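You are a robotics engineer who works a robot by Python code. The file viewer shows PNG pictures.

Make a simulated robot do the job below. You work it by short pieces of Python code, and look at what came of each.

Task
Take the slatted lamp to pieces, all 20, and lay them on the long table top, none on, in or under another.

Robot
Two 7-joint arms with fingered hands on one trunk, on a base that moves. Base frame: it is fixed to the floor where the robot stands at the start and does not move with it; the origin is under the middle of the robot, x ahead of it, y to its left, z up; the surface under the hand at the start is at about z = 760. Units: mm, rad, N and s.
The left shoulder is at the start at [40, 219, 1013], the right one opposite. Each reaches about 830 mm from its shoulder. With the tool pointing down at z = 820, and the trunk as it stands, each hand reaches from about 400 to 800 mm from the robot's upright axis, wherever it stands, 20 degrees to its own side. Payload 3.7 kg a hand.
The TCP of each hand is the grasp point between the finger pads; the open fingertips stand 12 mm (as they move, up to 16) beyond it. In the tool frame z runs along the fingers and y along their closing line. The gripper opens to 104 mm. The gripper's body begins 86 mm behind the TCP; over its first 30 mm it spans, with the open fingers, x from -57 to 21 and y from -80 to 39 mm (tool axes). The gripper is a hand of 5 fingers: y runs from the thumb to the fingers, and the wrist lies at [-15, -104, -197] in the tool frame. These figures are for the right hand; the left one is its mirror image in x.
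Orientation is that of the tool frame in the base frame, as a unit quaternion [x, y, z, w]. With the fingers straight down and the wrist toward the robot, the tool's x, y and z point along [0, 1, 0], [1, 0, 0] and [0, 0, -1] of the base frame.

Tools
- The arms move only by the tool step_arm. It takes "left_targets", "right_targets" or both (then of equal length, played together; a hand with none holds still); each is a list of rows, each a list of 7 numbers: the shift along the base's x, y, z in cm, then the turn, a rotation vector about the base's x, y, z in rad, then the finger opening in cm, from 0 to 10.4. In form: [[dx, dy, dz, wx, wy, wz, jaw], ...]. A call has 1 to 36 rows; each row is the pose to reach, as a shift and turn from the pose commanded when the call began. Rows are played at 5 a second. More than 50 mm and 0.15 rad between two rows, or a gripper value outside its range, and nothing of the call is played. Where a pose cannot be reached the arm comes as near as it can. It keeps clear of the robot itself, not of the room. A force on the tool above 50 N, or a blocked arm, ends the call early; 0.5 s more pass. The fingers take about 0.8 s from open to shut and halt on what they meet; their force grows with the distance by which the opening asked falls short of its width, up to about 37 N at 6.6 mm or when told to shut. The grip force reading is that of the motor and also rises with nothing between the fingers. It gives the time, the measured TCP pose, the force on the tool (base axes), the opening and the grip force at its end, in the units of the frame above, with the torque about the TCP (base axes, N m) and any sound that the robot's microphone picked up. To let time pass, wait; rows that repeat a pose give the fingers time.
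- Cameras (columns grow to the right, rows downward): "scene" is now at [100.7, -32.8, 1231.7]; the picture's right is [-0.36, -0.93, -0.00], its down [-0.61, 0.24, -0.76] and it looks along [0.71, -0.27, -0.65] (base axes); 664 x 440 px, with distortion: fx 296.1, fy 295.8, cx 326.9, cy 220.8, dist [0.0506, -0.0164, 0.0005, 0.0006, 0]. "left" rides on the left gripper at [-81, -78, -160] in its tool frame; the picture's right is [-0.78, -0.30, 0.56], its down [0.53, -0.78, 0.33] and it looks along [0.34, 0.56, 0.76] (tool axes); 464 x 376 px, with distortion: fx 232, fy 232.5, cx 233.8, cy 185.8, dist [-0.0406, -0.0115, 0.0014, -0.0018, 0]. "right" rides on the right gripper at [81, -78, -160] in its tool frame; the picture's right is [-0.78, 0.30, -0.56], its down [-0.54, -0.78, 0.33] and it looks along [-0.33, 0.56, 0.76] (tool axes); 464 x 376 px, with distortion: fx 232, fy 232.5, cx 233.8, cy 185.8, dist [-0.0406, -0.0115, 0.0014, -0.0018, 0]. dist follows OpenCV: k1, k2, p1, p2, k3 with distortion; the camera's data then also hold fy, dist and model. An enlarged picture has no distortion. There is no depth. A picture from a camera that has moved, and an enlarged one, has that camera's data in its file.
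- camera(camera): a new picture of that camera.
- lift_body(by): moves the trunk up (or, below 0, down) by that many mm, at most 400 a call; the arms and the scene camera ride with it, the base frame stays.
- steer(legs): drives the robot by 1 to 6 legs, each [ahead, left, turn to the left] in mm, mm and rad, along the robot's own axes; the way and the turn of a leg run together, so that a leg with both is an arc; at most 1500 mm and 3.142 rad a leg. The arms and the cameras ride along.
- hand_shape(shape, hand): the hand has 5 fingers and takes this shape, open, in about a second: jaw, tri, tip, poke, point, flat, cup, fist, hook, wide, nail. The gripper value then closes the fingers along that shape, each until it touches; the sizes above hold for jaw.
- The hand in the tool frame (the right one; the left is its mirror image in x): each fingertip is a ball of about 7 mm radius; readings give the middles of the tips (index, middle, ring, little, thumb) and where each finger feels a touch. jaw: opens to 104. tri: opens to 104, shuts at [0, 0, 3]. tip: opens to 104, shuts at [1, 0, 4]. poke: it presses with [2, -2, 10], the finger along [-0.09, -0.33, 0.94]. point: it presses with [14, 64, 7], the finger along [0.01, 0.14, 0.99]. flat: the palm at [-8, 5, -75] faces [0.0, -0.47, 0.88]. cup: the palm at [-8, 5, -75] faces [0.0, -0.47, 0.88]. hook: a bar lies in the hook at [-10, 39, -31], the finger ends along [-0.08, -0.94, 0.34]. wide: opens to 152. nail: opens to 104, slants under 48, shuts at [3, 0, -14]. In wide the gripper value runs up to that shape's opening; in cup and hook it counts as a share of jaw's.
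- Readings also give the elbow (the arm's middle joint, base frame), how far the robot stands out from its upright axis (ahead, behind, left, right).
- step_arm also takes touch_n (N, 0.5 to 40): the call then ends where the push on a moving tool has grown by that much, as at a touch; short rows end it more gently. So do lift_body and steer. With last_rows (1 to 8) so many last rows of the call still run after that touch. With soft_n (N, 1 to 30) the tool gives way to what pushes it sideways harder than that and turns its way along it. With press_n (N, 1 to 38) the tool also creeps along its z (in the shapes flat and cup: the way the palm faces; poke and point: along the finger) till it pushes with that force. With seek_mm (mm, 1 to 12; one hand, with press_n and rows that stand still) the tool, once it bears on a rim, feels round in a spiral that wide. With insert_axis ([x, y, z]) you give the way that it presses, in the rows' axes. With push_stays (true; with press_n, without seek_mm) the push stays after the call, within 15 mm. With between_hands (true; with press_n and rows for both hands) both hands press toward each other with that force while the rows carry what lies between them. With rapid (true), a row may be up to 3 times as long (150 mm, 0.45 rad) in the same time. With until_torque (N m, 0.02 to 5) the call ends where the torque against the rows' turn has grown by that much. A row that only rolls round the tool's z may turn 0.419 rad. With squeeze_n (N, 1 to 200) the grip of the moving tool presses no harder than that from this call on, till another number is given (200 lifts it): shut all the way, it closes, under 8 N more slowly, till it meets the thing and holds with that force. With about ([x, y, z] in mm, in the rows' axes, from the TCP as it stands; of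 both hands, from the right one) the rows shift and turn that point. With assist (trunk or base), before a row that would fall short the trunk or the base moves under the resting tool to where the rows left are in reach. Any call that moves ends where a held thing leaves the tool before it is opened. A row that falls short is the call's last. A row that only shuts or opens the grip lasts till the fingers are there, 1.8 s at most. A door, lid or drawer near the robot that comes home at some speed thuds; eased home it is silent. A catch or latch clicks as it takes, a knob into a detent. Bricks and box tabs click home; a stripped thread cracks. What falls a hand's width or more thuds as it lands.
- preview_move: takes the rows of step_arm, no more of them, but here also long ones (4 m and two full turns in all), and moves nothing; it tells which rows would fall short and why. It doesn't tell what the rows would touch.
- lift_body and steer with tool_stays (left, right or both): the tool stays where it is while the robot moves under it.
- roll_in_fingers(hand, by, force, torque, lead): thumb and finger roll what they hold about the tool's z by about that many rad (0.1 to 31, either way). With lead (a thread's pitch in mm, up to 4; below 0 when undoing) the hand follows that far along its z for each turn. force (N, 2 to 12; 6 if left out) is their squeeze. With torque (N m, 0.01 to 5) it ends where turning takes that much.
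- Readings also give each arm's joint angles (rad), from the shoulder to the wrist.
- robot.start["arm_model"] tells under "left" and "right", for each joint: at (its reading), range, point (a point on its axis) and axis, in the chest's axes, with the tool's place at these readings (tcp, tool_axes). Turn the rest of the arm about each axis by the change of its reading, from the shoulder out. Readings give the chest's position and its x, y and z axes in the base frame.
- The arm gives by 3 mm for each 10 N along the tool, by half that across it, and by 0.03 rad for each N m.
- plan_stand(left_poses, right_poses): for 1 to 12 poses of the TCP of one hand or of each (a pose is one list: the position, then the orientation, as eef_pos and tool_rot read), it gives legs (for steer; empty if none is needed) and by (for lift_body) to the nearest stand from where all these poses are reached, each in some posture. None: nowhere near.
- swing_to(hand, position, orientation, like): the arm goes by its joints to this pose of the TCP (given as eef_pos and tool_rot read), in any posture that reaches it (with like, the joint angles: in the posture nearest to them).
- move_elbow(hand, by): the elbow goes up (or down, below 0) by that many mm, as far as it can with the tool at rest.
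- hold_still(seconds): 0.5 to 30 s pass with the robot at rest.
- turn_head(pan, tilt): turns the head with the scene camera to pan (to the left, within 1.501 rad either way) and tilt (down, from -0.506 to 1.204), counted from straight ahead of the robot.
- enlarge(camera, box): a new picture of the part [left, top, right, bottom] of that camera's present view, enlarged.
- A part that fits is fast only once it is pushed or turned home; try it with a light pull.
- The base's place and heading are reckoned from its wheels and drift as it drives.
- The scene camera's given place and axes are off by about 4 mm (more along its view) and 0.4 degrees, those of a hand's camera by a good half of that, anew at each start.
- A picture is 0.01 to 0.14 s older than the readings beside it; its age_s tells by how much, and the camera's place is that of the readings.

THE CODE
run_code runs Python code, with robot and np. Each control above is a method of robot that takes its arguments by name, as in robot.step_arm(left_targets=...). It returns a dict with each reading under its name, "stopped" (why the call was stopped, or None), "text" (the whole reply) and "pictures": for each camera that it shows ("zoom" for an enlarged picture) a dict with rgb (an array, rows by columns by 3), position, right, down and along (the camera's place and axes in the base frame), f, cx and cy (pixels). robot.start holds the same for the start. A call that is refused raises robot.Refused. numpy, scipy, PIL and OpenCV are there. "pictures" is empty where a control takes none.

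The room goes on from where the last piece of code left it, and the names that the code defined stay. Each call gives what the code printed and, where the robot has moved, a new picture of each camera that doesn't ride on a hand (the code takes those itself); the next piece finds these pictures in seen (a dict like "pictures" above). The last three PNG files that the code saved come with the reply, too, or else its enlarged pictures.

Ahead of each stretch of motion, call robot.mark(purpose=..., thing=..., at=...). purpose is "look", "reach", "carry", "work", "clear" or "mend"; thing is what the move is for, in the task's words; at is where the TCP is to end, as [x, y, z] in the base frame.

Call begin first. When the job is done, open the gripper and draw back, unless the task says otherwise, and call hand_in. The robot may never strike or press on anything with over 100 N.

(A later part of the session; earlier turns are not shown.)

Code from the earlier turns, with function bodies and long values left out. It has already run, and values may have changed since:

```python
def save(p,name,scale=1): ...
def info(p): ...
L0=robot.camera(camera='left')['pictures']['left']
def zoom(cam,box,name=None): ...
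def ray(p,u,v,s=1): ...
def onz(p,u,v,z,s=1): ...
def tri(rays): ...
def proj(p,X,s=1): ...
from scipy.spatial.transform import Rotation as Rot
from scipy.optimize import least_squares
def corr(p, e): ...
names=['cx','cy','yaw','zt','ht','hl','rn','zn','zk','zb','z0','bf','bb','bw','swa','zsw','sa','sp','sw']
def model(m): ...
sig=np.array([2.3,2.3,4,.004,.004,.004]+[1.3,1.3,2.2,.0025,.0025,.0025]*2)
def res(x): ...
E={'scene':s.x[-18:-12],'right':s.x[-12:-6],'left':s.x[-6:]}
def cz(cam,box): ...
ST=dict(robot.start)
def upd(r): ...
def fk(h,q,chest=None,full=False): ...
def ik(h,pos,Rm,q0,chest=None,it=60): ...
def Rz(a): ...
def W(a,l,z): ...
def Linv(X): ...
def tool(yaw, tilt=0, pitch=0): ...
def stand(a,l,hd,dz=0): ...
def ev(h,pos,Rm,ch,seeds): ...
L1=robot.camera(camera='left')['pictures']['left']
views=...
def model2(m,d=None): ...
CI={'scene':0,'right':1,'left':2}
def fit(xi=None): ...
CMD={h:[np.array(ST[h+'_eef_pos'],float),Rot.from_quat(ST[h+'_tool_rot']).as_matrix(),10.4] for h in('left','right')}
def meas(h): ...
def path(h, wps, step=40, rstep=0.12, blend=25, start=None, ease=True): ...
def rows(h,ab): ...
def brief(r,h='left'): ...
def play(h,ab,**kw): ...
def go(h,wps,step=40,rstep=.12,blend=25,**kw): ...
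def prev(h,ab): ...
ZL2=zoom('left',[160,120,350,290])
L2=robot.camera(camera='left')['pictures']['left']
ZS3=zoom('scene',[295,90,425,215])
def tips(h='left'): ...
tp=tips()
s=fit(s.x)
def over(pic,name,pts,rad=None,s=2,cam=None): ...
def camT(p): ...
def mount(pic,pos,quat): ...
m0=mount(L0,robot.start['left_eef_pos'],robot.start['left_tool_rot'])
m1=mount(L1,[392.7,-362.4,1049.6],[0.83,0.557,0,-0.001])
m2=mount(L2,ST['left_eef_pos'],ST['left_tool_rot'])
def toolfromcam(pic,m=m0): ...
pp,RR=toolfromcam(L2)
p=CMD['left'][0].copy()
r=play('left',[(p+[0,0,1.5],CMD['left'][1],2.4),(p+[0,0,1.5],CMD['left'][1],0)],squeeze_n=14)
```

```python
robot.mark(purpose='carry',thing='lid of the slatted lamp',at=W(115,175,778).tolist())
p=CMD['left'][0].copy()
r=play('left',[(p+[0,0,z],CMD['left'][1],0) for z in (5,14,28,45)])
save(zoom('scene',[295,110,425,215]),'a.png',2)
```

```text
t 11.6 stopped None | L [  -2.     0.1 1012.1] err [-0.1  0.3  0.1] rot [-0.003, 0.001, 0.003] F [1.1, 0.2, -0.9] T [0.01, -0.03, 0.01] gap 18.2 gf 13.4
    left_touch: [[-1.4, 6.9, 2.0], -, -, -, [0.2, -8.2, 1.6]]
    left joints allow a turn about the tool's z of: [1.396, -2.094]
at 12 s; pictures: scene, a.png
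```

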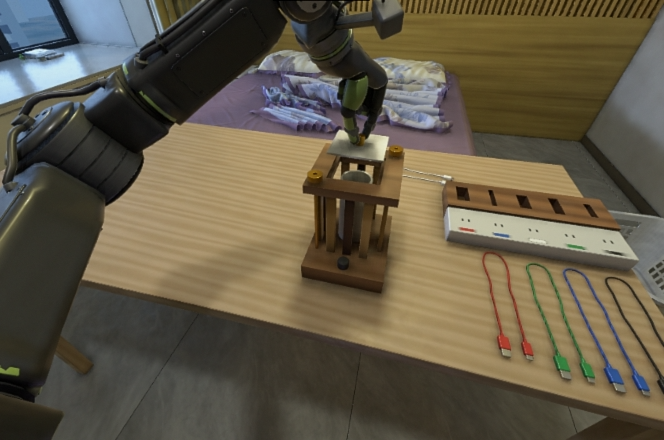

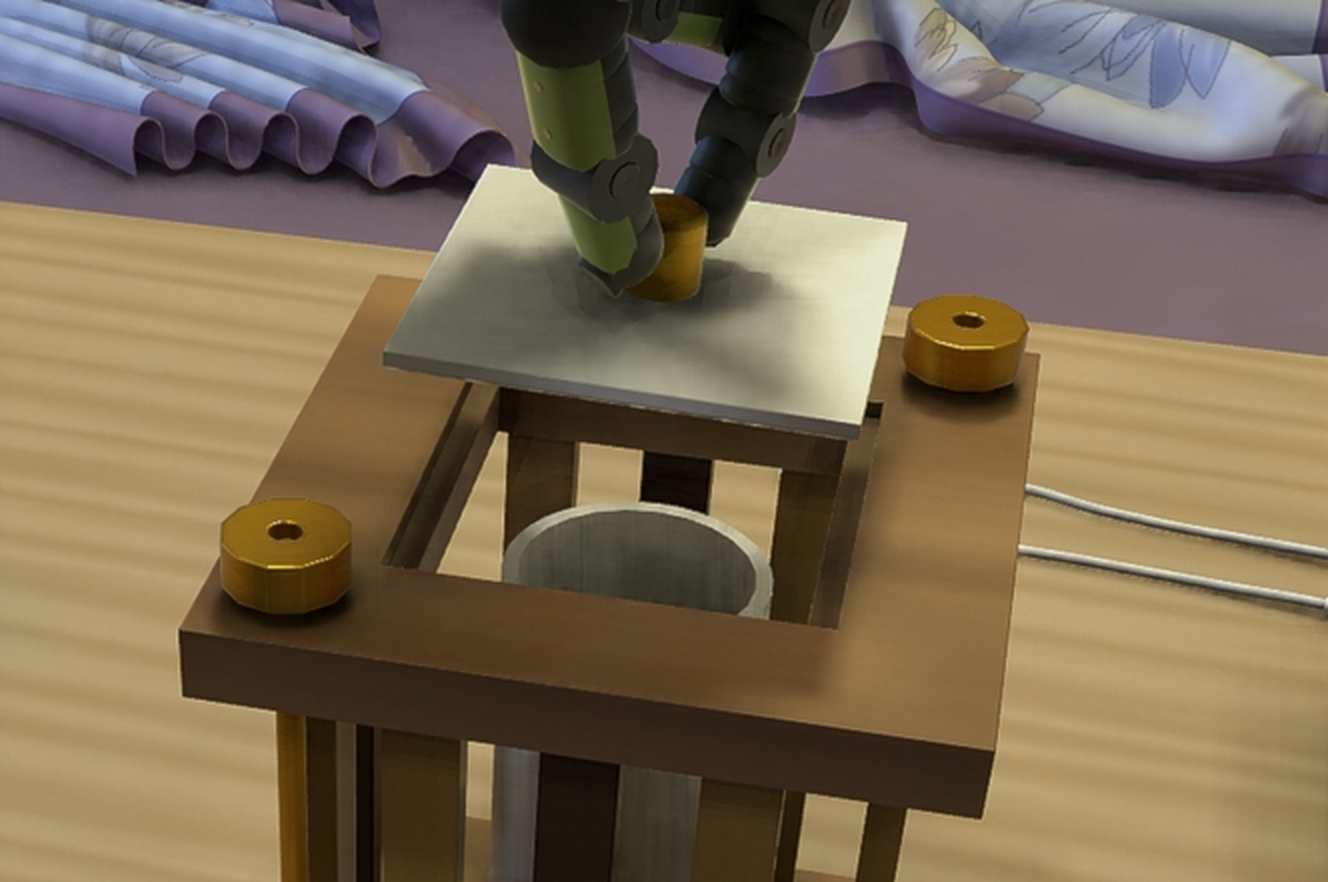

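```python
ab=path('left',[(W(50,140,1010),None,0),(W(115,188,900),None,0),(W(115,188,792),None,0)],step=42,blend=40)
prev('left',ab)
r=play('left',ab)
r=go('left',[(W(115,188,768),None,0)],step=8,touch_n=2.5)
save(zoom('scene',[200,110,330,215]),'a.png',2);save(robot.camera(camera='left')['pictures']['left'],'b.png',2)
```

```text
every row is in reach
left fingertips at the last pose, as now bent (base frame): [[722.0, -172.0, 790.0], [720.0, -154.0, 850.0], [732.0, -143.0, 858.0], [741.0, -135.0, 863.0], [707.0, -152.0, 790.0]]
t 14.3 stopped None | L [114.9 190.  791.5] err [ 0.7  1.9 -0.5] rot [-0.003, 0.003, 0.001] F [-0.6, -0.6, 0.3] T [-0.02, -0.02, -0.03] gap 16.8 gf 13.6
    left_touch: [[-2.3, 8.4, 2.7], -, -, -, [0.5, -7.8, 1.9]]
    left joints allow a turn about the tool's z of: [0.349, -1.92]
t 15.8 stopped stopped in row 4 (left hand): the force on the tool changed by as much as was asked; the commanded pose now lies on the row's line, as far along as the tool got | L [113.4 188.5 779.1] err [0. 0. 0.] rot [-0.003, 0.003, 0.003] F [-0.2, 0.6, 0.6] T [-0.02, -0.02, 0.0] gap 17.6 gf 13.7
    left_touch: [[-2.4, 7.1, 2.9], -, -, -, [-0.9, -8.0, 2.5]]
    left joints allow a turn about the tool's z of: [0.349, -1.745]
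    stopped in row 4 (left hand): the force on the tool changed by as much as was asked; the commanded pose now lies on the row's line, as far along as the tool got
at 16 s; pictures: scene, a.png, b.png
```

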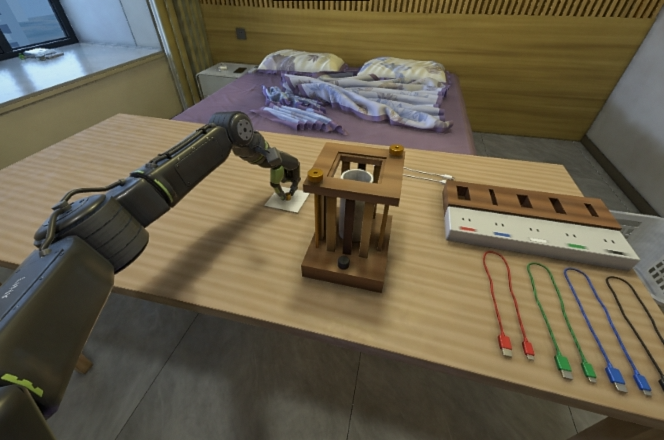

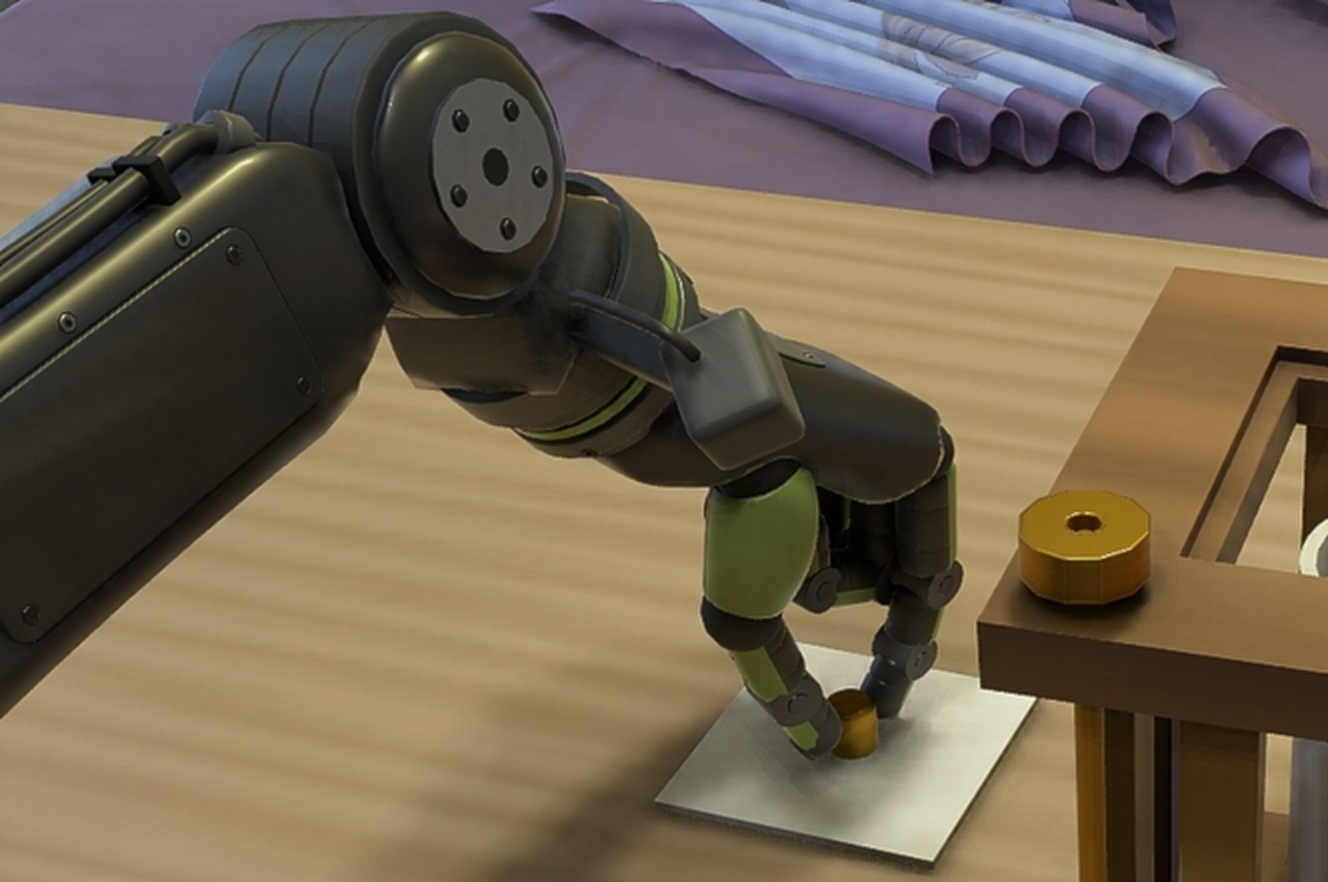

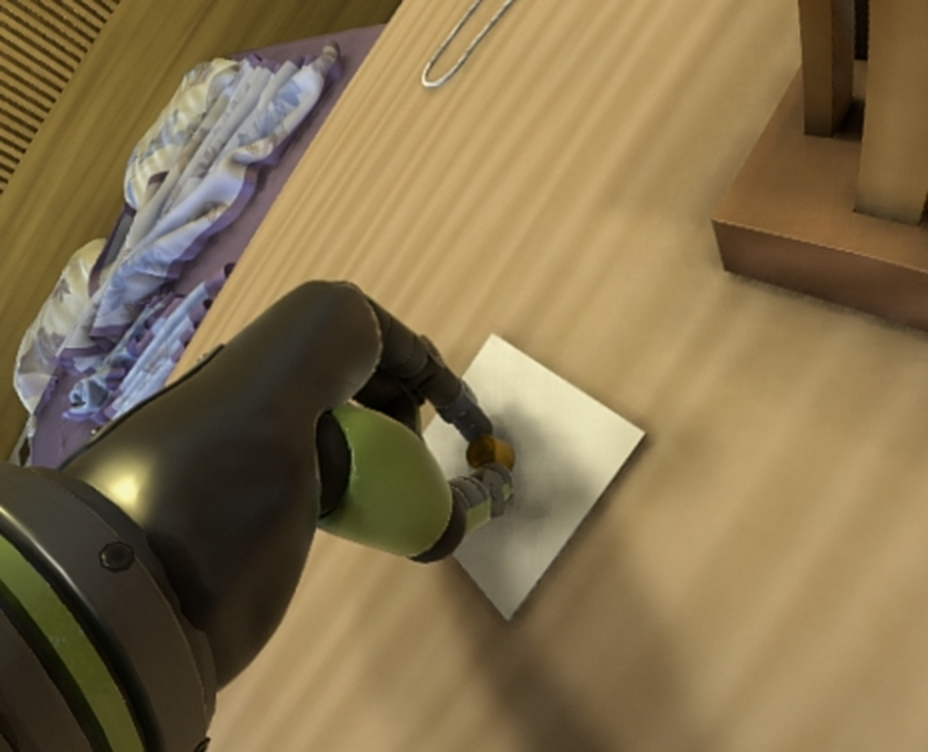

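```python
r=go('left',[(W(114,188,769),None,0)],step=5,touch_n=4)
save(zoom('scene',[250,160,330,220]),'a.png',2)
```

```text
t 16.9 stopped stopped in row 3 (left hand): the force on the tool changed by as much as was asked; the commanded pose now lies on the row's line, as far along as the tool got | L [116.8 188.9 776.7] err [0. 0. 0.] rot [-0.004, 0.001, 0.003] F [0.3, -0.1, 0.7] T [-0.01, -0.04, 0.0] gap 17.8 gf 14.1
    left_touch: [[-1.8, 6.7, 1.7], -, -, -, [-1.1, -8.4, 2.6]]
    left joints allow a turn about the tool's z of: [0.349, -1.745]
    stopped in row 3 (left hand): the force on the tool changed by as much as was asked; the commanded pose now lies on the row's line, as far along as the tool got
at 17 s; pictures: scene, a.png
```

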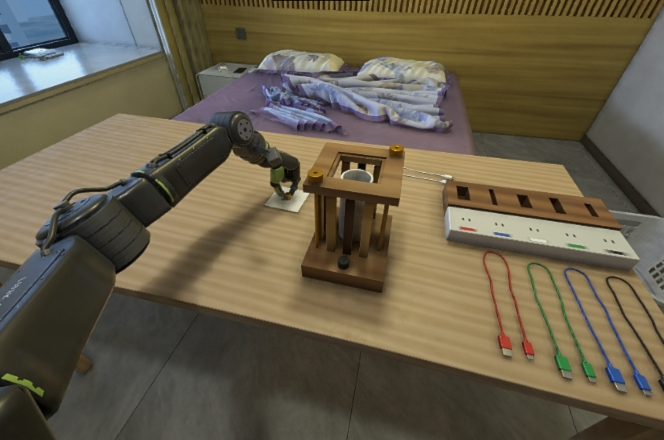

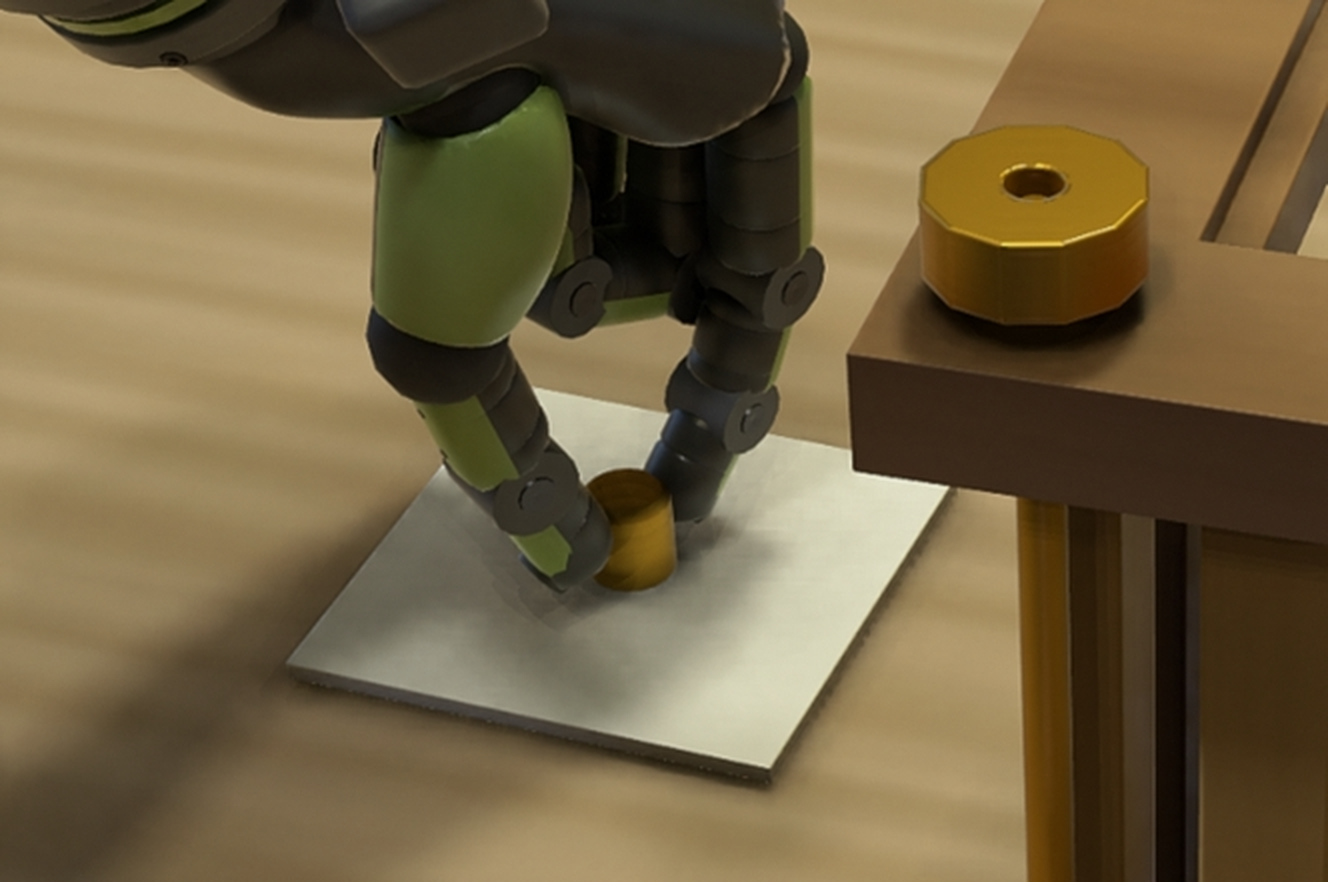

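```python
knob_t=W(-2.0,-0.1,0)[:2]
def fit2():
    n=len(names);keys=[]
    for cam,p,st,o in views:
        k=(cam,tuple(p['position']))
        if k not in keys: keys.append(k)
    def res(x):
        Ms=[model2(x[:n],x[n+18:n+21]),model2(x[:n])];e=x[n:n+18];nz=x[n+21:].reshape(-1,6);r=[]
        for cam,p,st,o in views:
            c=corr(p,e[6*CI[cam]:6*CI[cam]+6]+nz[keys.index((cam,tuple(p['position'])))]);ks=list(o)
            r+=list(((proj(c,np.array([Ms[st][k] for k in ks]),2)-np.array([o[k] for k in ks]))/1.5).ravel())
        return np.r_[r,e/sig/1.3,x[n+18:n+21]/[10,10,.02],(x[3]-954.3)/1,(x[:2]-knob_t)/1,(nz/[1,1,1,.0015,.0015,.0015]).ravel()]
    s_=least_squares(res,np.r_[s.x[:n+21],np.zeros(6*len(keys))],loss='soft_l1',f_scale=2,x_scale='jac')
    print({k:round(float(v),3) for k,v in zip(names,s_.x)},'drift',s_.x[n+18:n+21])
    print(np.round(s_.x[n:n+18]/sig,2),'rms',np.sqrt(np.mean(s_.fun**2)),np.abs(s_.fun).max())
    for c,i in CI.items(): E[c]=s_.x[n+6*i:n+6*i+6]
    return s_
s2=fit2()
print(proj(corr(ZL2,E['left']),tp[[0,4]],2),proj(corr(ZS3,E['scene']),tp[[0,4]],2))
```

```text
{'cx': 535.537, 'cy': -293.202, 'yaw': -0.382, 'zt': 953.527, 'ht': 76.978, 'hl': 44.933, 'rn': 60.272, 'zn': 967.901, 'zk': 969.255, 'zb': 794.491, 'z0': 761.653, 'bf': 112.495, 'bb': 77.202, 'bw': 77.102, 'swa': 93.61, 'zsw': 810.086, 'sa': 63.826, 'sp': 32.213, 'sw': 7.719} drift [ 0.9 -3.6 -0. ]
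[-0.3 -0.9  2.5  1.6  0.2 -1.3  0.9 -0.8 -0.7 -0.3 -0.4  0.3 -0.7 -0.1 -0.4 -1.4 -1.1  1.3] rms 0.6111008484820534 3.417264350702908
[[379.1 361.5]
 [461.9 612.2]] [[737.6 346.9]
 [586.7 417.9]]
at 17 s; pictures: none, as the robot has not moved
```

```python
s=s2;LC=np.array([s.x[0],s.x[1],0]);YAW=s.x[2];ZT=762.0
def filt(h='left',K=.4):
    p,R=meas(h);CMD[h][0]=CMD[h][0]+K*(p-CMD[h][0])
CMD['left'][0]=CMD['left'][0]-np.array([1.2,0,-0.5])
robot.mark(purpose='clear',thing='lid of the slatted lamp',at=W(117,188,800).tolist())
p=CMD['left'][0].copy();R=CMD['left'][1]
r=play('left',[(p+[0,0,1],R,2.6),(p+[0,0,3],R,3.6),(p+[0,0,22],R,4.0)])
robot.mark(purpose='reach',thing='near brass nut',at=W(-60.3,60.3,968).tolist())
ab=path('left',[(W(70,180,900),tool(-35),4.2),(W(-10,135,1005),tool(-42),4.4),(W(-60.3,60.3,1005),tool(-45),4.4),(W(-60.3,60.3,992),tool(-45),4.4)],step=42,blend=30)
r=play('left',ab);print(r['left_fingertips'],r['left_joint angles'])
A=zoom('left',[190,160,310,290]);B=zoom('scene',[280,135,360,200]);save(A,'a.png',2);save(B,'b.png',2)
```

```text
t 18.0 stopped None | L [117.1 189.3 799.1] err [-0.3  1.2 -0.1] rot [-0.003, 0.001, 0.003] F [-0.6, 0.3, -0.3] T [-0.01, 0.03, 0.02] gap 34.1 gf 0.1
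    left joints allow a turn about the tool's z of: [0.349, -1.92]
t 20.4 stopped None | L [-61.4  60.9 993.2] err [-0.8  1.   1.2] rot [0.0, -0.002, 0.005] F [-0.2, 0.0, -0.2] T [-0.02, -0.02, 0.0] gap 43.8 gf 0.1
    left joints allow a turn about the tool's z of: [1.571, -2.793]
[[0.3, 29.0, 4.3], [9.2, -4.7, -46.4], [24.8, -7.2, -56.6], [36.0, -9.3, -61.7], [-0.3, -30.3, 3.2]] [1.604, 0.73, -1.002, 1.669, 1.543, -1.52, 0.171]
at 20 s; pictures: scene, a.png, b.png
```

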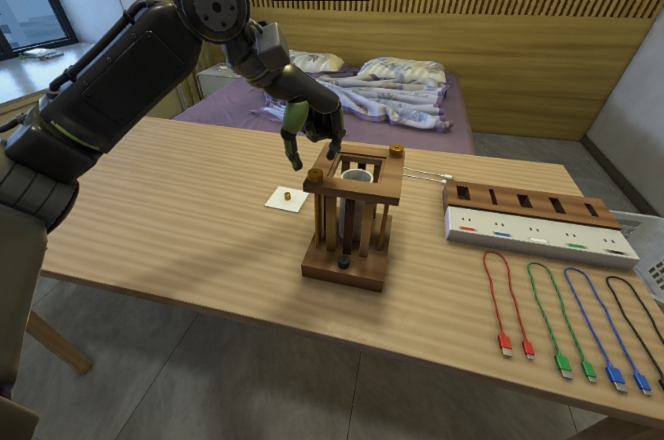

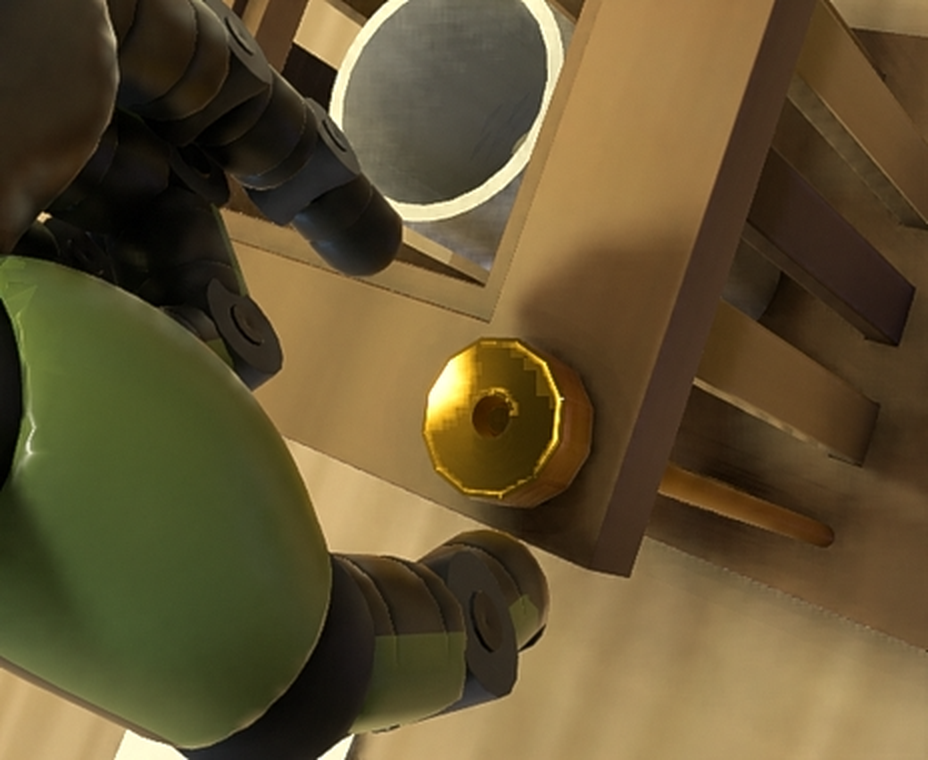

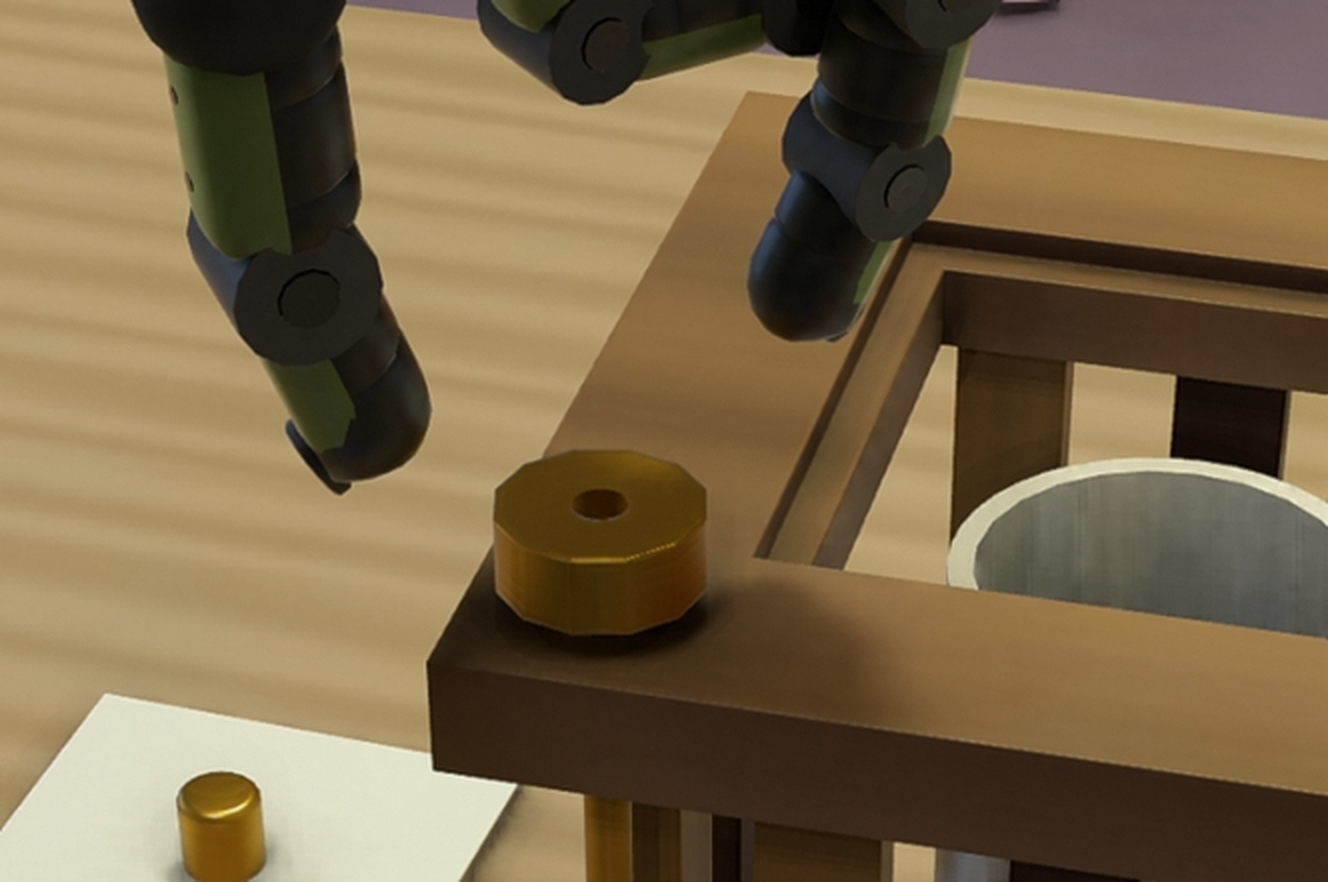

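```python
Ac,Bc=corr(A,E['left']),corr(B,E['scene']);R=CMD['left'][1]
def rel(uvl,uvs):
    X,e=tri([ray(Ac,*uvl,2),ray(Bc,*uvs,2)]);return X,e
for n,a,b in [('idx',(358,232),(803,285)),('thumb',(494,585),(374,420)),('nut',(493,415),(600,503)),('corner',(593,570),(428,662)),('rec',(491,321),(753,557))]:
    X,e=rel(a,b);print(n,Linv(X),R.T@(X-CMD['left'][0]),np.array(e))
print(Linv(onz(Ac,493,415,967.9,2)),Linv(onz(Bc,600,503,967.9,2)))
print(Linv(toolfromcam(A)[0]))
```

```text
idx [-39.8  40.6 988.6] [ 0.5 28.5  3.4] [0.1 0.1]
thumb [-82.   80.2 988.6] [ -1.3 -29.4   3.4] [0.4 0.4]
nut [-61.7  59.8 968.9] [-1.3 -0.6 23.1] [0.1 0.1]
corner [-78.8  76.4 954.8] [ -1.7 -24.5  37.2] [0.2 0.2]
rec [-46.5  44.9 954.4] [-1.1 20.6 37.6] [0.2 0.2]
[-61.1  59.9 967.9] [-60.   60.1 967.9]
[-60.1  61.3 990.8]
at 20 s; pictures: none, as the robot has not moved
```

```python
p=CMD['left'][0]+R@np.array([-.7,0,24.0])
r=go('left',[(p,None,3.6)],step=12)
robot.mark(purpose='work',thing='near brass nut',at=p.tolist())
r=upd(robot.roll_in_fingers(hand='left',by=-6.3,force=6,lead=-1.25));print(r['text'])
A=zoom('left',[190,160,310,290]);B=zoom('scene',[280,135,360,200]);save(A,'a.png',2);save(B,'b.png',2)
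```

```text
t 21.7 stopped None | L [-60.8  60.  968.8] err [0.1 0.1 0.8] rot [-0.002, -0.0, 0.005] F [0.5, 0.1, -0.8] T [0.06, -0.01, 0.02] gap 36.3 gf 0.0
    left joints allow a turn about the tool's z of: [1.571, -2.967]
t: 31.9
left_eef_pos: [493.5, -205.5, 975.1]
left_tool_rot: [0.059, 0.998, 0.002, 0.001]
left_contact_force: [-1.9, -0.5, 1.6]
left_wrist_torque: [0.05, 0.04, -0.02]
left_finger_gap: 4.3
left_finger_force: 3.6
left_shape: tip
left_fingertips: [[-1.3, 7.2, 3.4], [7.4, -2.4, -54.0], [26.1, -4.5, -62.3], [36.0, -7.4, -67.2], [1.1, -6.3, 1.9]]
left_touch: [-, -, -, -, [-0.8, -3.0, 4.8]]
left_joint angles: [2.231, 0.143, -2.15, 1.21, 2.03, -2.021, 2.606]
left_elbow: [351.2, -37.5, 1196.1]
right_eef_pos: [196.4, -598.1, 1063.4]
right_tool_rot: [0.831, 0.557, 0.001, -0.001]
right_contact_force: [0.0, -0.2, -0.2]
right_wrist_torque: [0.01, 0.0, -0.01]
right_finger_gap: 103.5
right_finger_force: 0.1
right_shape: jaw
right_fingertips: [[6.4, 58.6, 3.4], [-10.7, 58.2, 3.5], [-27.6, 58.9, -0.2], [-43.2, 57.5, -19.1], [-0.1, -59.4, 1.6]]
right_joint angles: [0.117, 2.025, 0.538, 2.021, -1.232, 1.372, -2.489]
right_elbow: [-173.6, -631.6, 1158.9]
trunk travel left (down, up): [-246.0, 226.0]
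robot x, y, heading: [-20.3, -154.4, -0.389]
stands out: [564.0, 421.0, 324.0, 579.0]
chest position: [-20.0, -157.8, 1006.7]
chest axes: [[0.9256, -0.3784, -0.0005], [0.3784, 0.9256, 0.0015], [-0.0001, -0.0016, 1.0]]
head pan, tilt: [0.25, 0.719]
fingers rolled: -2.618
strokes: 2
stopped: the grip shut on nothing
at 32 s; pictures: scene, a.png, b.png
```

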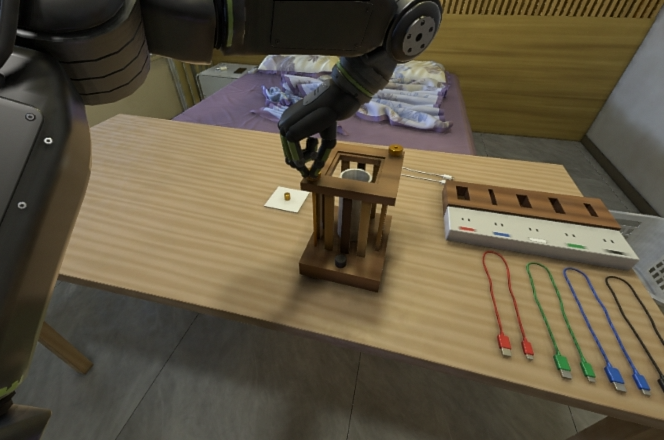

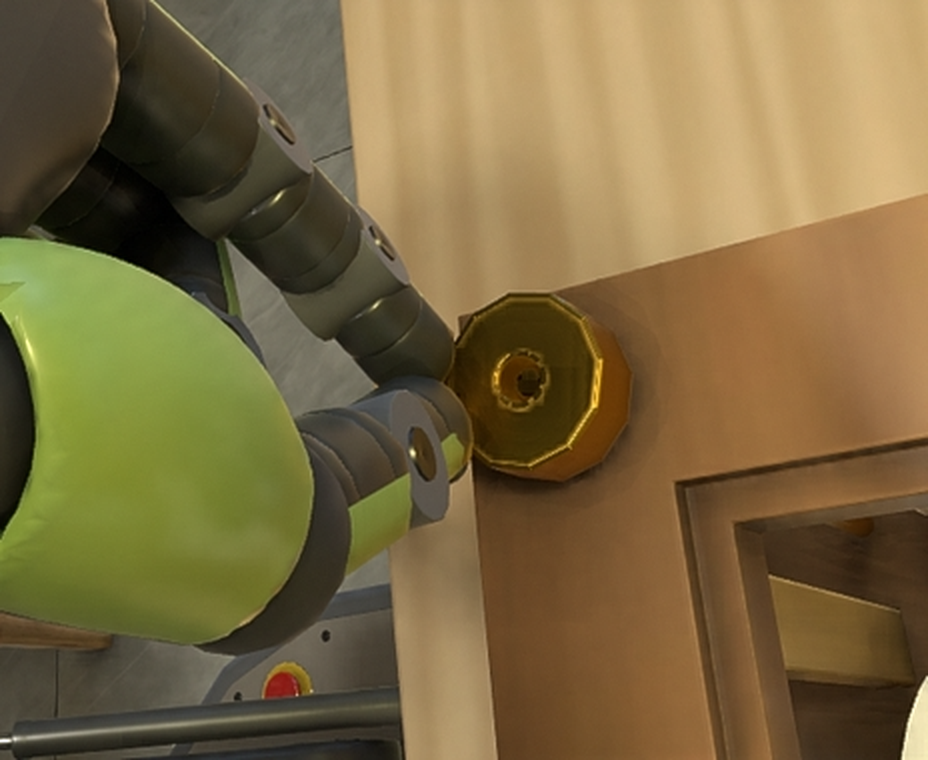

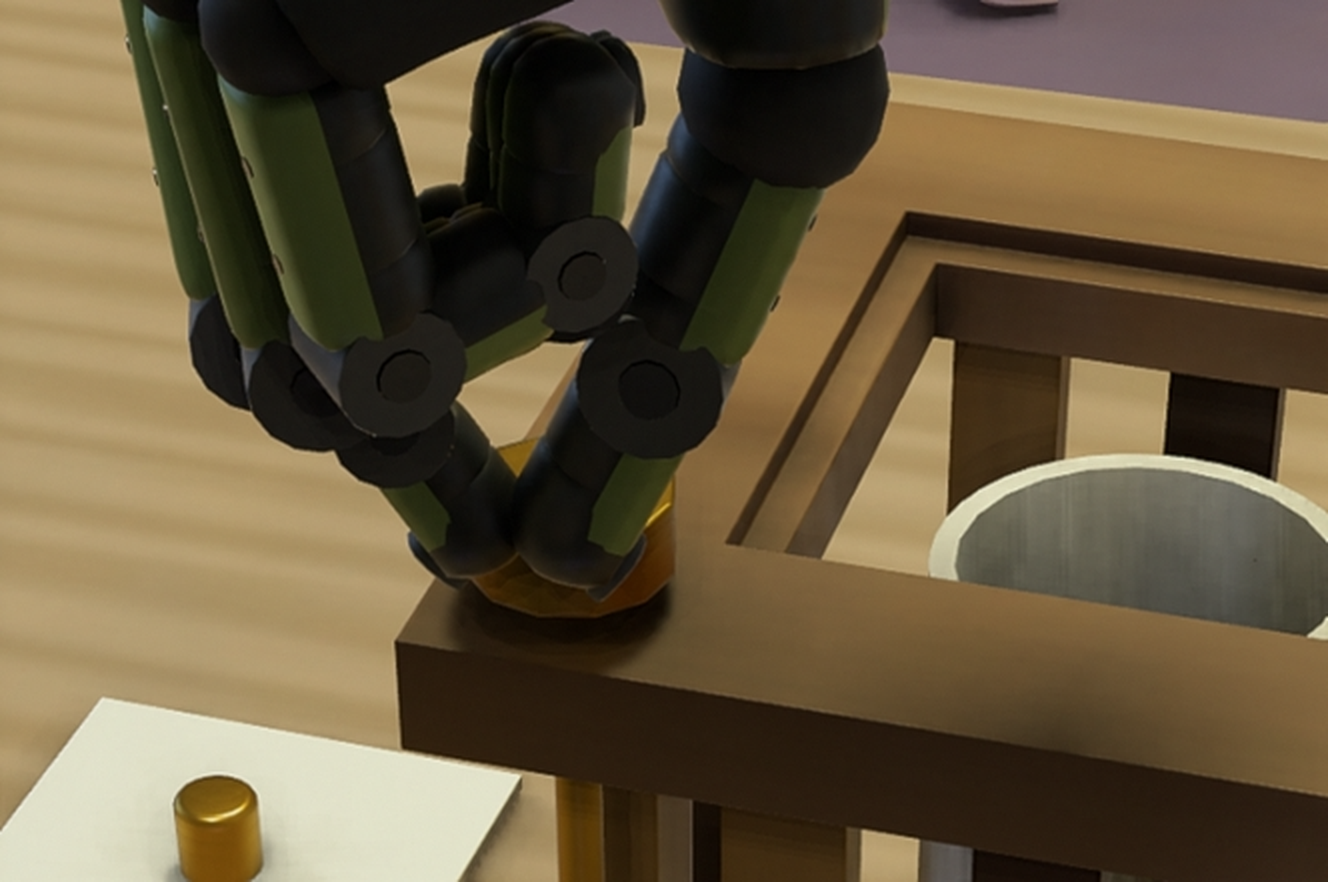

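```python
CMD['left']=[*meas('left'),0.]
ZS4=zoom('scene',[280,135,440,300]);save(ZS4,'a.png',2)
L4=robot.camera(camera='left')['pictures']['left'];save(L4,'b.png',2)
A4=zoom('left',[235,195,290,250]);save(A4,'c.png',2)
print(Linv(CMD['left'][0]))
```

```text
[-71.7  65.7 975.1]
at 32 s; pictures: a.png, b.png, c.png
```

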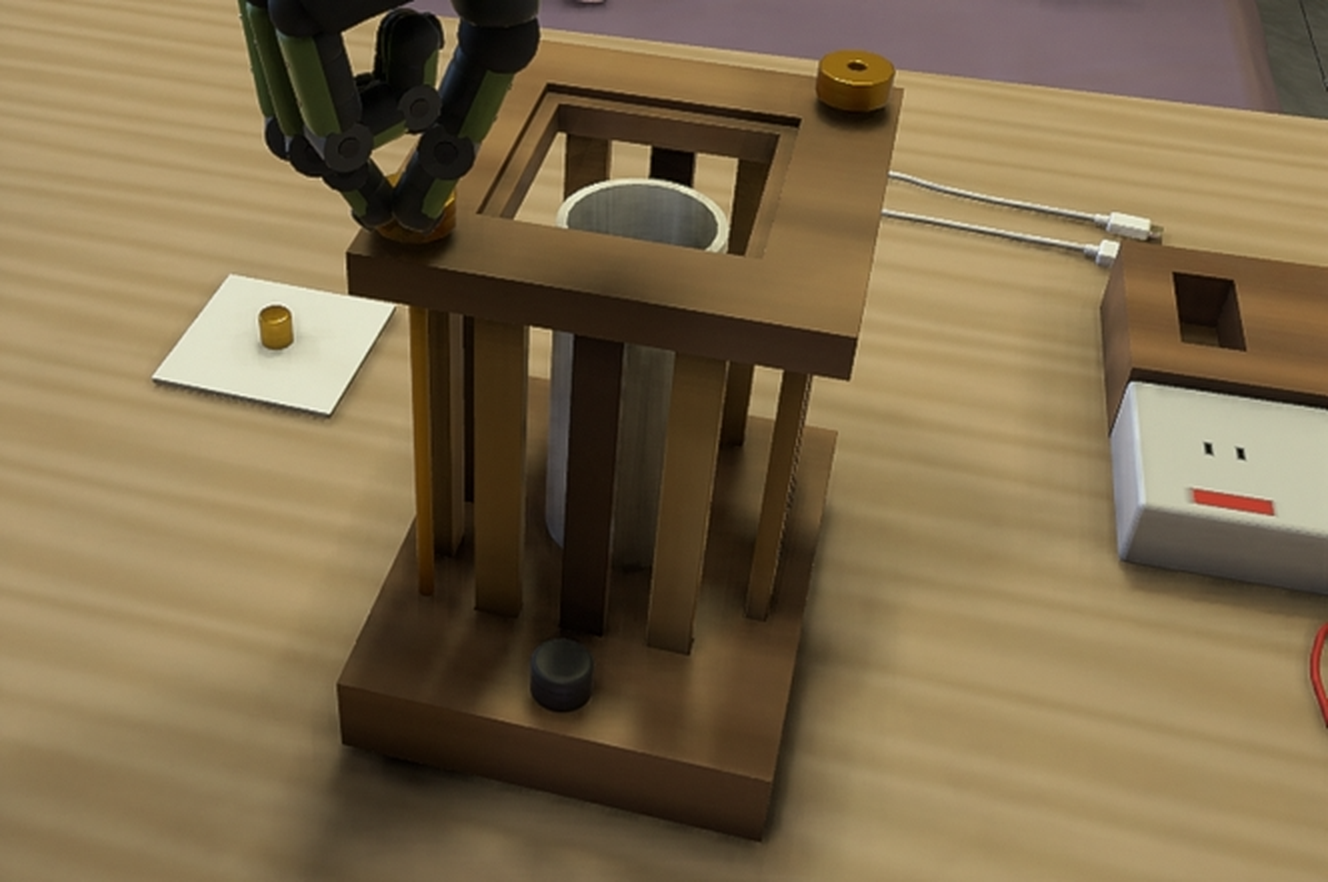

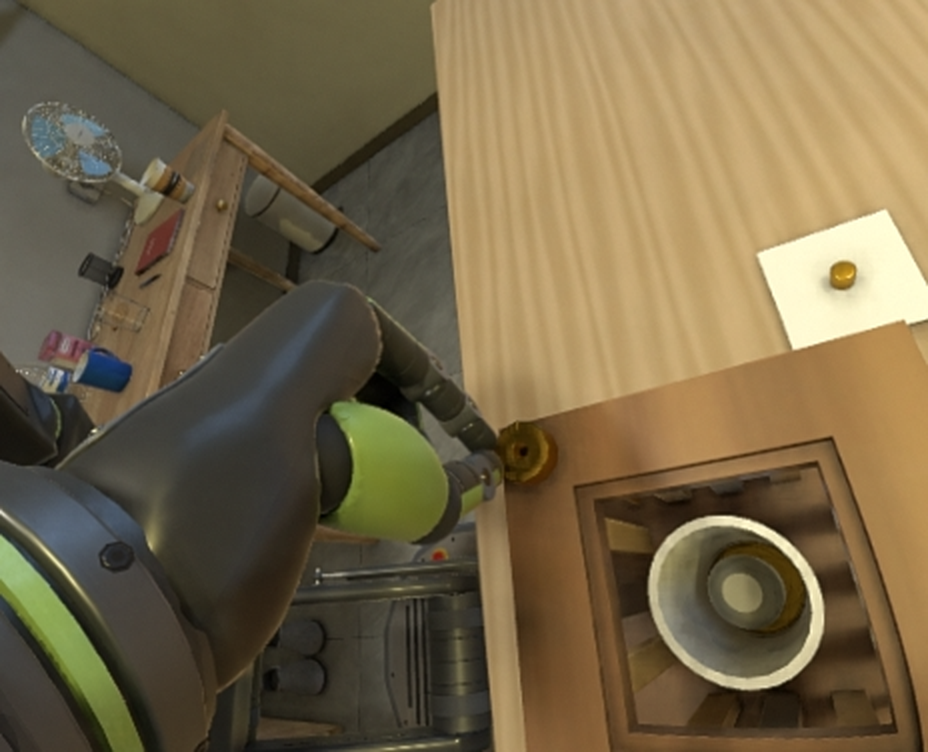

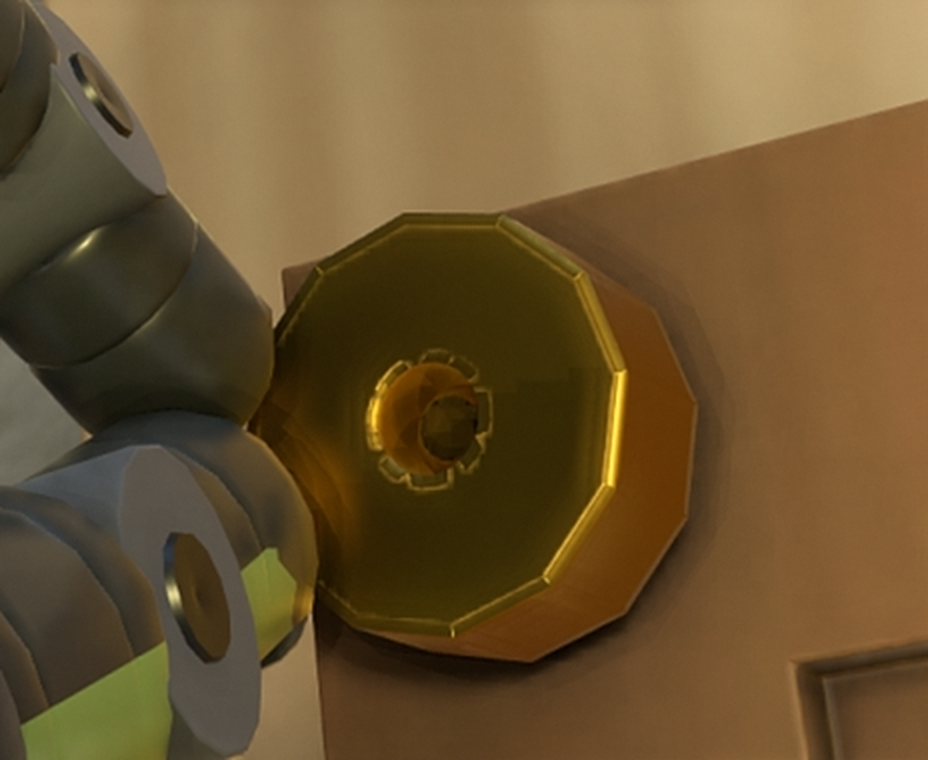

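```python
I4=zoom('left',[310,245,430,355]);save(I4,'a.png',2)
MP=s.x[:len(names)].copy()
def lampfit(vs,free=(0,1,2)):
    # vs: list of (cam,pic,obs); fits lamp x,y,yaw with per-view pose noise
    def res(x):
        m=MP.copy();m[:3]=x[:3];M=model2(m);r=[]
        for i,(cam,p,o) in enumerate(vs):
            c=corr(p,E[cam]+x[3+6*i:9+6*i]);ks=list(o)
            r+=list(((proj(c,np.array([M[k] for k in ks]),2)-np.array([o[k] for k in ks]))/1.5).ravel())
        return np.r_[r,(x[3:].reshape(-1,6)/[1,1,1,.0015,.0015,.0015]).ravel()]
    q=least_squares(res,np.r_[MP[:3],np.zeros(6*len(vs))],loss='soft_l1',f_scale=2,x_scale='jac')
    print('lamp',q.x[:2],round(q.x[2],4),'shift',Linv([*q.x[:2],0])[:2],'rms',np.sqrt(np.mean(q.fun**2)),np.abs(q.fun).max())
    return q.x
x=lampfit([('scene',ZS4,{'topNL':(347,253),'topNR':(856,338),'topFR':(903,88),'nut2':(857,66),'baseNL':(337,683),'baseNR':(773,782),'baseNLb':(342,743),'baseNRb':(762,841),'baseFR':(838,431),'rod1':(426,594)}),
 ('left',L4,{'topFL':(905,320),'lidNL':(574,486),'lidFL':(833,436)}),('left',A4,{'topNL':(282,268),'lidNL':(790,660)})][:2])
print(Linv(onz(corr(A4,E['left']),282,268,953.5,2)),Linv(onz(corr(A4,E['left']),790,660,953.5,2)))
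for z in (967,968,969,970,971): print(z,Linv(onz(corr(A4,E['left']),430,420,z,2)))
for z in (962,963,964,965): print('rod',z,Linv(onz(corr(A4,E['left']),452,427,z,2)))
B4c=corr(B,E['scene']);print(Linv(onz(B4c,396,642,953.5,2)),[Linv(onz(B4c,570,616,z,2)) for z in (958,959,960)])
```

```text
lamp [ 537.9 -291.4] -0.4149 shift [1.5 2.6] rms 0.38566407106349015 0.8373359302985742
[-74.6  82.7 953.5] [-43.8  49.8 953.5]
967 [-58.5  65.2 967. ]
968 [-58.   64.9 968. ]
969 [-57.5  64.6 969. ]
970 [-57.   64.3 970. ]
971 [-56.5  63.9 971. ]
rod 962 [-59.5  66.1 962. ]
rod 963 [-59.   65.8 963. ]
rod 964 [-58.5  65.4 964. ]
rod 965 [-58.   65.1 965. ]
[-72.4  81.4 953.5] [array([-68.4,  60.7, 958. ]), array([-69.9,  60.3, 959. ]), array([-71.4,  59.8, 960. ])]
at 32 s; pictures: a.png
```

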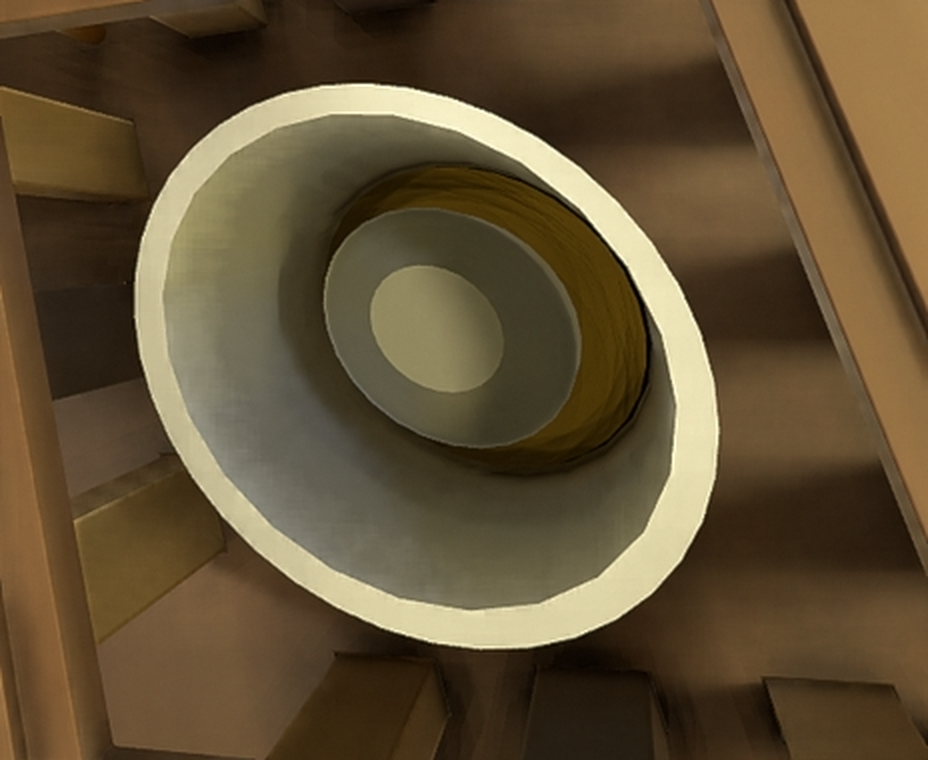

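```python
MP[:3]=x[:3];MP[:2]+=Rz(YAW)[:2,:2]@np.array([-0.7,0.1]);LC=np.array([MP[0],MP[1],0]);YAW=MP[2]
N1=W(-60.3,60.3,0);N2=W(60.3,-60.3,0)
for nm,N in (('n1',N1),('n2',N2)):
    q=[1.604, 0.73, -1.002, 1.669, 1.543, -1.52, 0.171]
    for hd in [-45,-15,15,45,15,-15,-45,-75,-105,-135,-165,-195]:
        q,ep,er,mg,el=ik('left',N+[0,0,968],tool(hd),q)
        print(nm,hd,round(ep,1),round(mg,2),el,np.round(q,2).tolist())
def heading(R): 
    y=Rz(-YAW)@R[:,1];return np.degrees(np.arctan2(y[1],y[0]))
print(heading(CMD['left'][1]))
```

```text
n1 -45 0.0 0.65 [ 395.7  142.9 1041.6] [1.69, 0.8, -1.22, 1.68, 1.64, -1.35, 0.11]
n1 -15 0.0 0.61 [ 389.7  142.  1077.3] [1.86, 0.79, -1.42, 1.82, 1.41, -1.39, 0.78]
n1 15 0.0 0.45 [ 384.1  109.4 1126.6] [2.05, 0.66, -1.66, 1.83, 1.35, -1.56, 1.38]
n1 45 0.0 0.3 [ 369.6   56.  1173.6] [2.2, 0.46, -1.88, 1.69, 1.5, -1.7, 1.86]
n1 15 0.0 0.47 [ 381.6  109.8 1132.1] [2.07, 0.66, -1.69, 1.83, 1.37, -1.54, 1.38]
n1 -15 0.0 0.65 [ 386.8  144.  1085.6] [1.9, 0.79, -1.48, 1.82, 1.43, -1.36, 0.78]
n1 -45 0.0 0.7 [ 392.2  147.5 1054.2] [1.75, 0.82, -1.31, 1.68, 1.68, -1.3, 0.1]
n1 -75 0.0 0.55 [ 403.7  119.3 1040.7] [1.68, 0.72, -1.21, 1.43, 1.95, -1.46, -0.54]
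n1 -105 0.0 0.27 [ 412.6   69.5 1050.2] [1.7, 0.56, -1.24, 1.13, 2.13, -1.73, -1.1]
n1 -135 3.8 0.01 [ 408.3    8.9 1080.7] [1.81, 0.37, -1.47, 0.81, 2.28, -2.0, -1.67]
n1 -165 67.1 0.01 [ 386.   -66.5 1104.5] [1.89, 0.12, -1.77, 0.45, 2.31, -2.0, -2.35]
n1 -195 90.8 0.01 [ 366.8 -101.6 1116.5] [1.95, -0.01, -1.96, 0.4, 2.17, -2.0, -2.99]
n2 -45 0.0 0.64 [ 407.6  -33.6 1052.8] [1.69, 0.23, -1.19, 0.97, 1.49, -1.33, -0.08]
n2 -15 0.0 0.65 [ 404.3  -29.6 1075. ] [1.78, 0.25, -1.37, 1.13, 1.28, -1.35, 0.61]
n2 15 0.0 0.5 [ 386.6  -64.  1105.5] [1.88, 0.12, -1.56, 1.07, 1.23, -1.51, 1.16]
n2 45 0.0 0.29 [ 353.4 -128.2 1112.6] [1.92, -0.1, -1.68, 0.74, 1.26, -1.72, 1.51]
n2 15 0.0 0.53 [ 384.3  -63.2 1112.4] [1.91, 0.12, -1.61, 1.07, 1.27, -1.48, 1.17]
n2 -15 0.0 0.65 [ 402.4  -27.1 1084.9] [1.81, 0.25, -1.44, 1.13, 1.34, -1.31, 0.62]
n2 -45 0.0 0.65 [ 406.9  -29.9 1061.8] [1.73, 0.25, -1.27, 0.97, 1.55, -1.29, -0.08]
n2 -75 0.1 0.41 [ 386.2  -91.3 1069.5] [1.74, 0.04, -1.08, 0.44, 1.7, -1.53, -0.88]
n2 -105 39.8 0.01 [ 356.7 -134.7 1092.7] [1.81, -0.13, -1.03, 0.04, 1.72, -1.82, -1.5]
n2 -135 63.2 0.01 [ 351.7 -140.8 1095.5] [1.83, -0.15, -1.06, 0.04, 1.71, -2.0, -1.92]
n2 -165 45.7 0.01 [ 339.8 -154.9 1099.6] [1.85, -0.2, -1.2, 0.04, 1.67, -2.0, -2.41]
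n2 -195 28.7 0.01 [ 320.7 -175.3 1103.9] [1.89, -0.29, -1.41, 0.04, 1.62, -2.0, -2.99]
107.00484391078025
at 32 s; pictures: none, as the robot has not moved
```

```python
robot.mark(purpose='mend',thing='near brass nut',at=(N1+[0,0,968.5]).tolist())
p=CMD['left'][0].copy();R=CMD['left'][1]
ab=[(p+[0,0,3],R,2.5),(p+[0,0,8],tool(103),4.2)]
ab+=path('left',[(N1+[0,0,984],tool(75),4.2)],start=list(ab[-1]),rstep=.14,ease=False)
r=play('left',ab)
hs=np.linspace(75,-105,10)[1:]
r=play('left',[(CMD['left'][0].copy(),tool(h),4.2) for h in hs]);print(r['left_joint angles'],r['left_elbow'],r['left_fingertips'])
A=zoom('left',[190,160,310,290]);B=zoom('scene',[280,135,360,200]);save(A,'a.png',2);save(B,'b.png',2)
```

```text
t 34.2 stopped None | L [-59.4  61.  985.1] err [1.1 0.3 1.1] rot [0.006, 0.004, 0.006] F [0.7, 0.8, 0.8] T [0.0, 0.01, -0.02] gap 40.7 gf 0.1
    left joints allow a turn about the tool's z of: [3.665, -0.873]
t 36.6 stopped None | L [-61.3  60.8 983.2] err [-0.7  0.8 -0.8] rot [0.003, -0.003, -0.002] F [-0.2, 0.0, 0.0] T [0.0, -0.02, -0.04] gap 40.7 gf 0.0
    left joints allow a turn about the tool's z of: [0.524, -4.014]
[1.869, 0.574, -1.515, 1.101, 2.323, -1.662, -1.182] [403.3, 76.7, 1092.5] [[-0.1, 27.8, 4.3], [9.3, -4.2, -47.9], [25.2, -7.7, -55.4], [35.3, -7.6, -61.5], [-0.2, -28.8, 3.1]]
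at 37 s; pictures: scene, a.png, b.png
```

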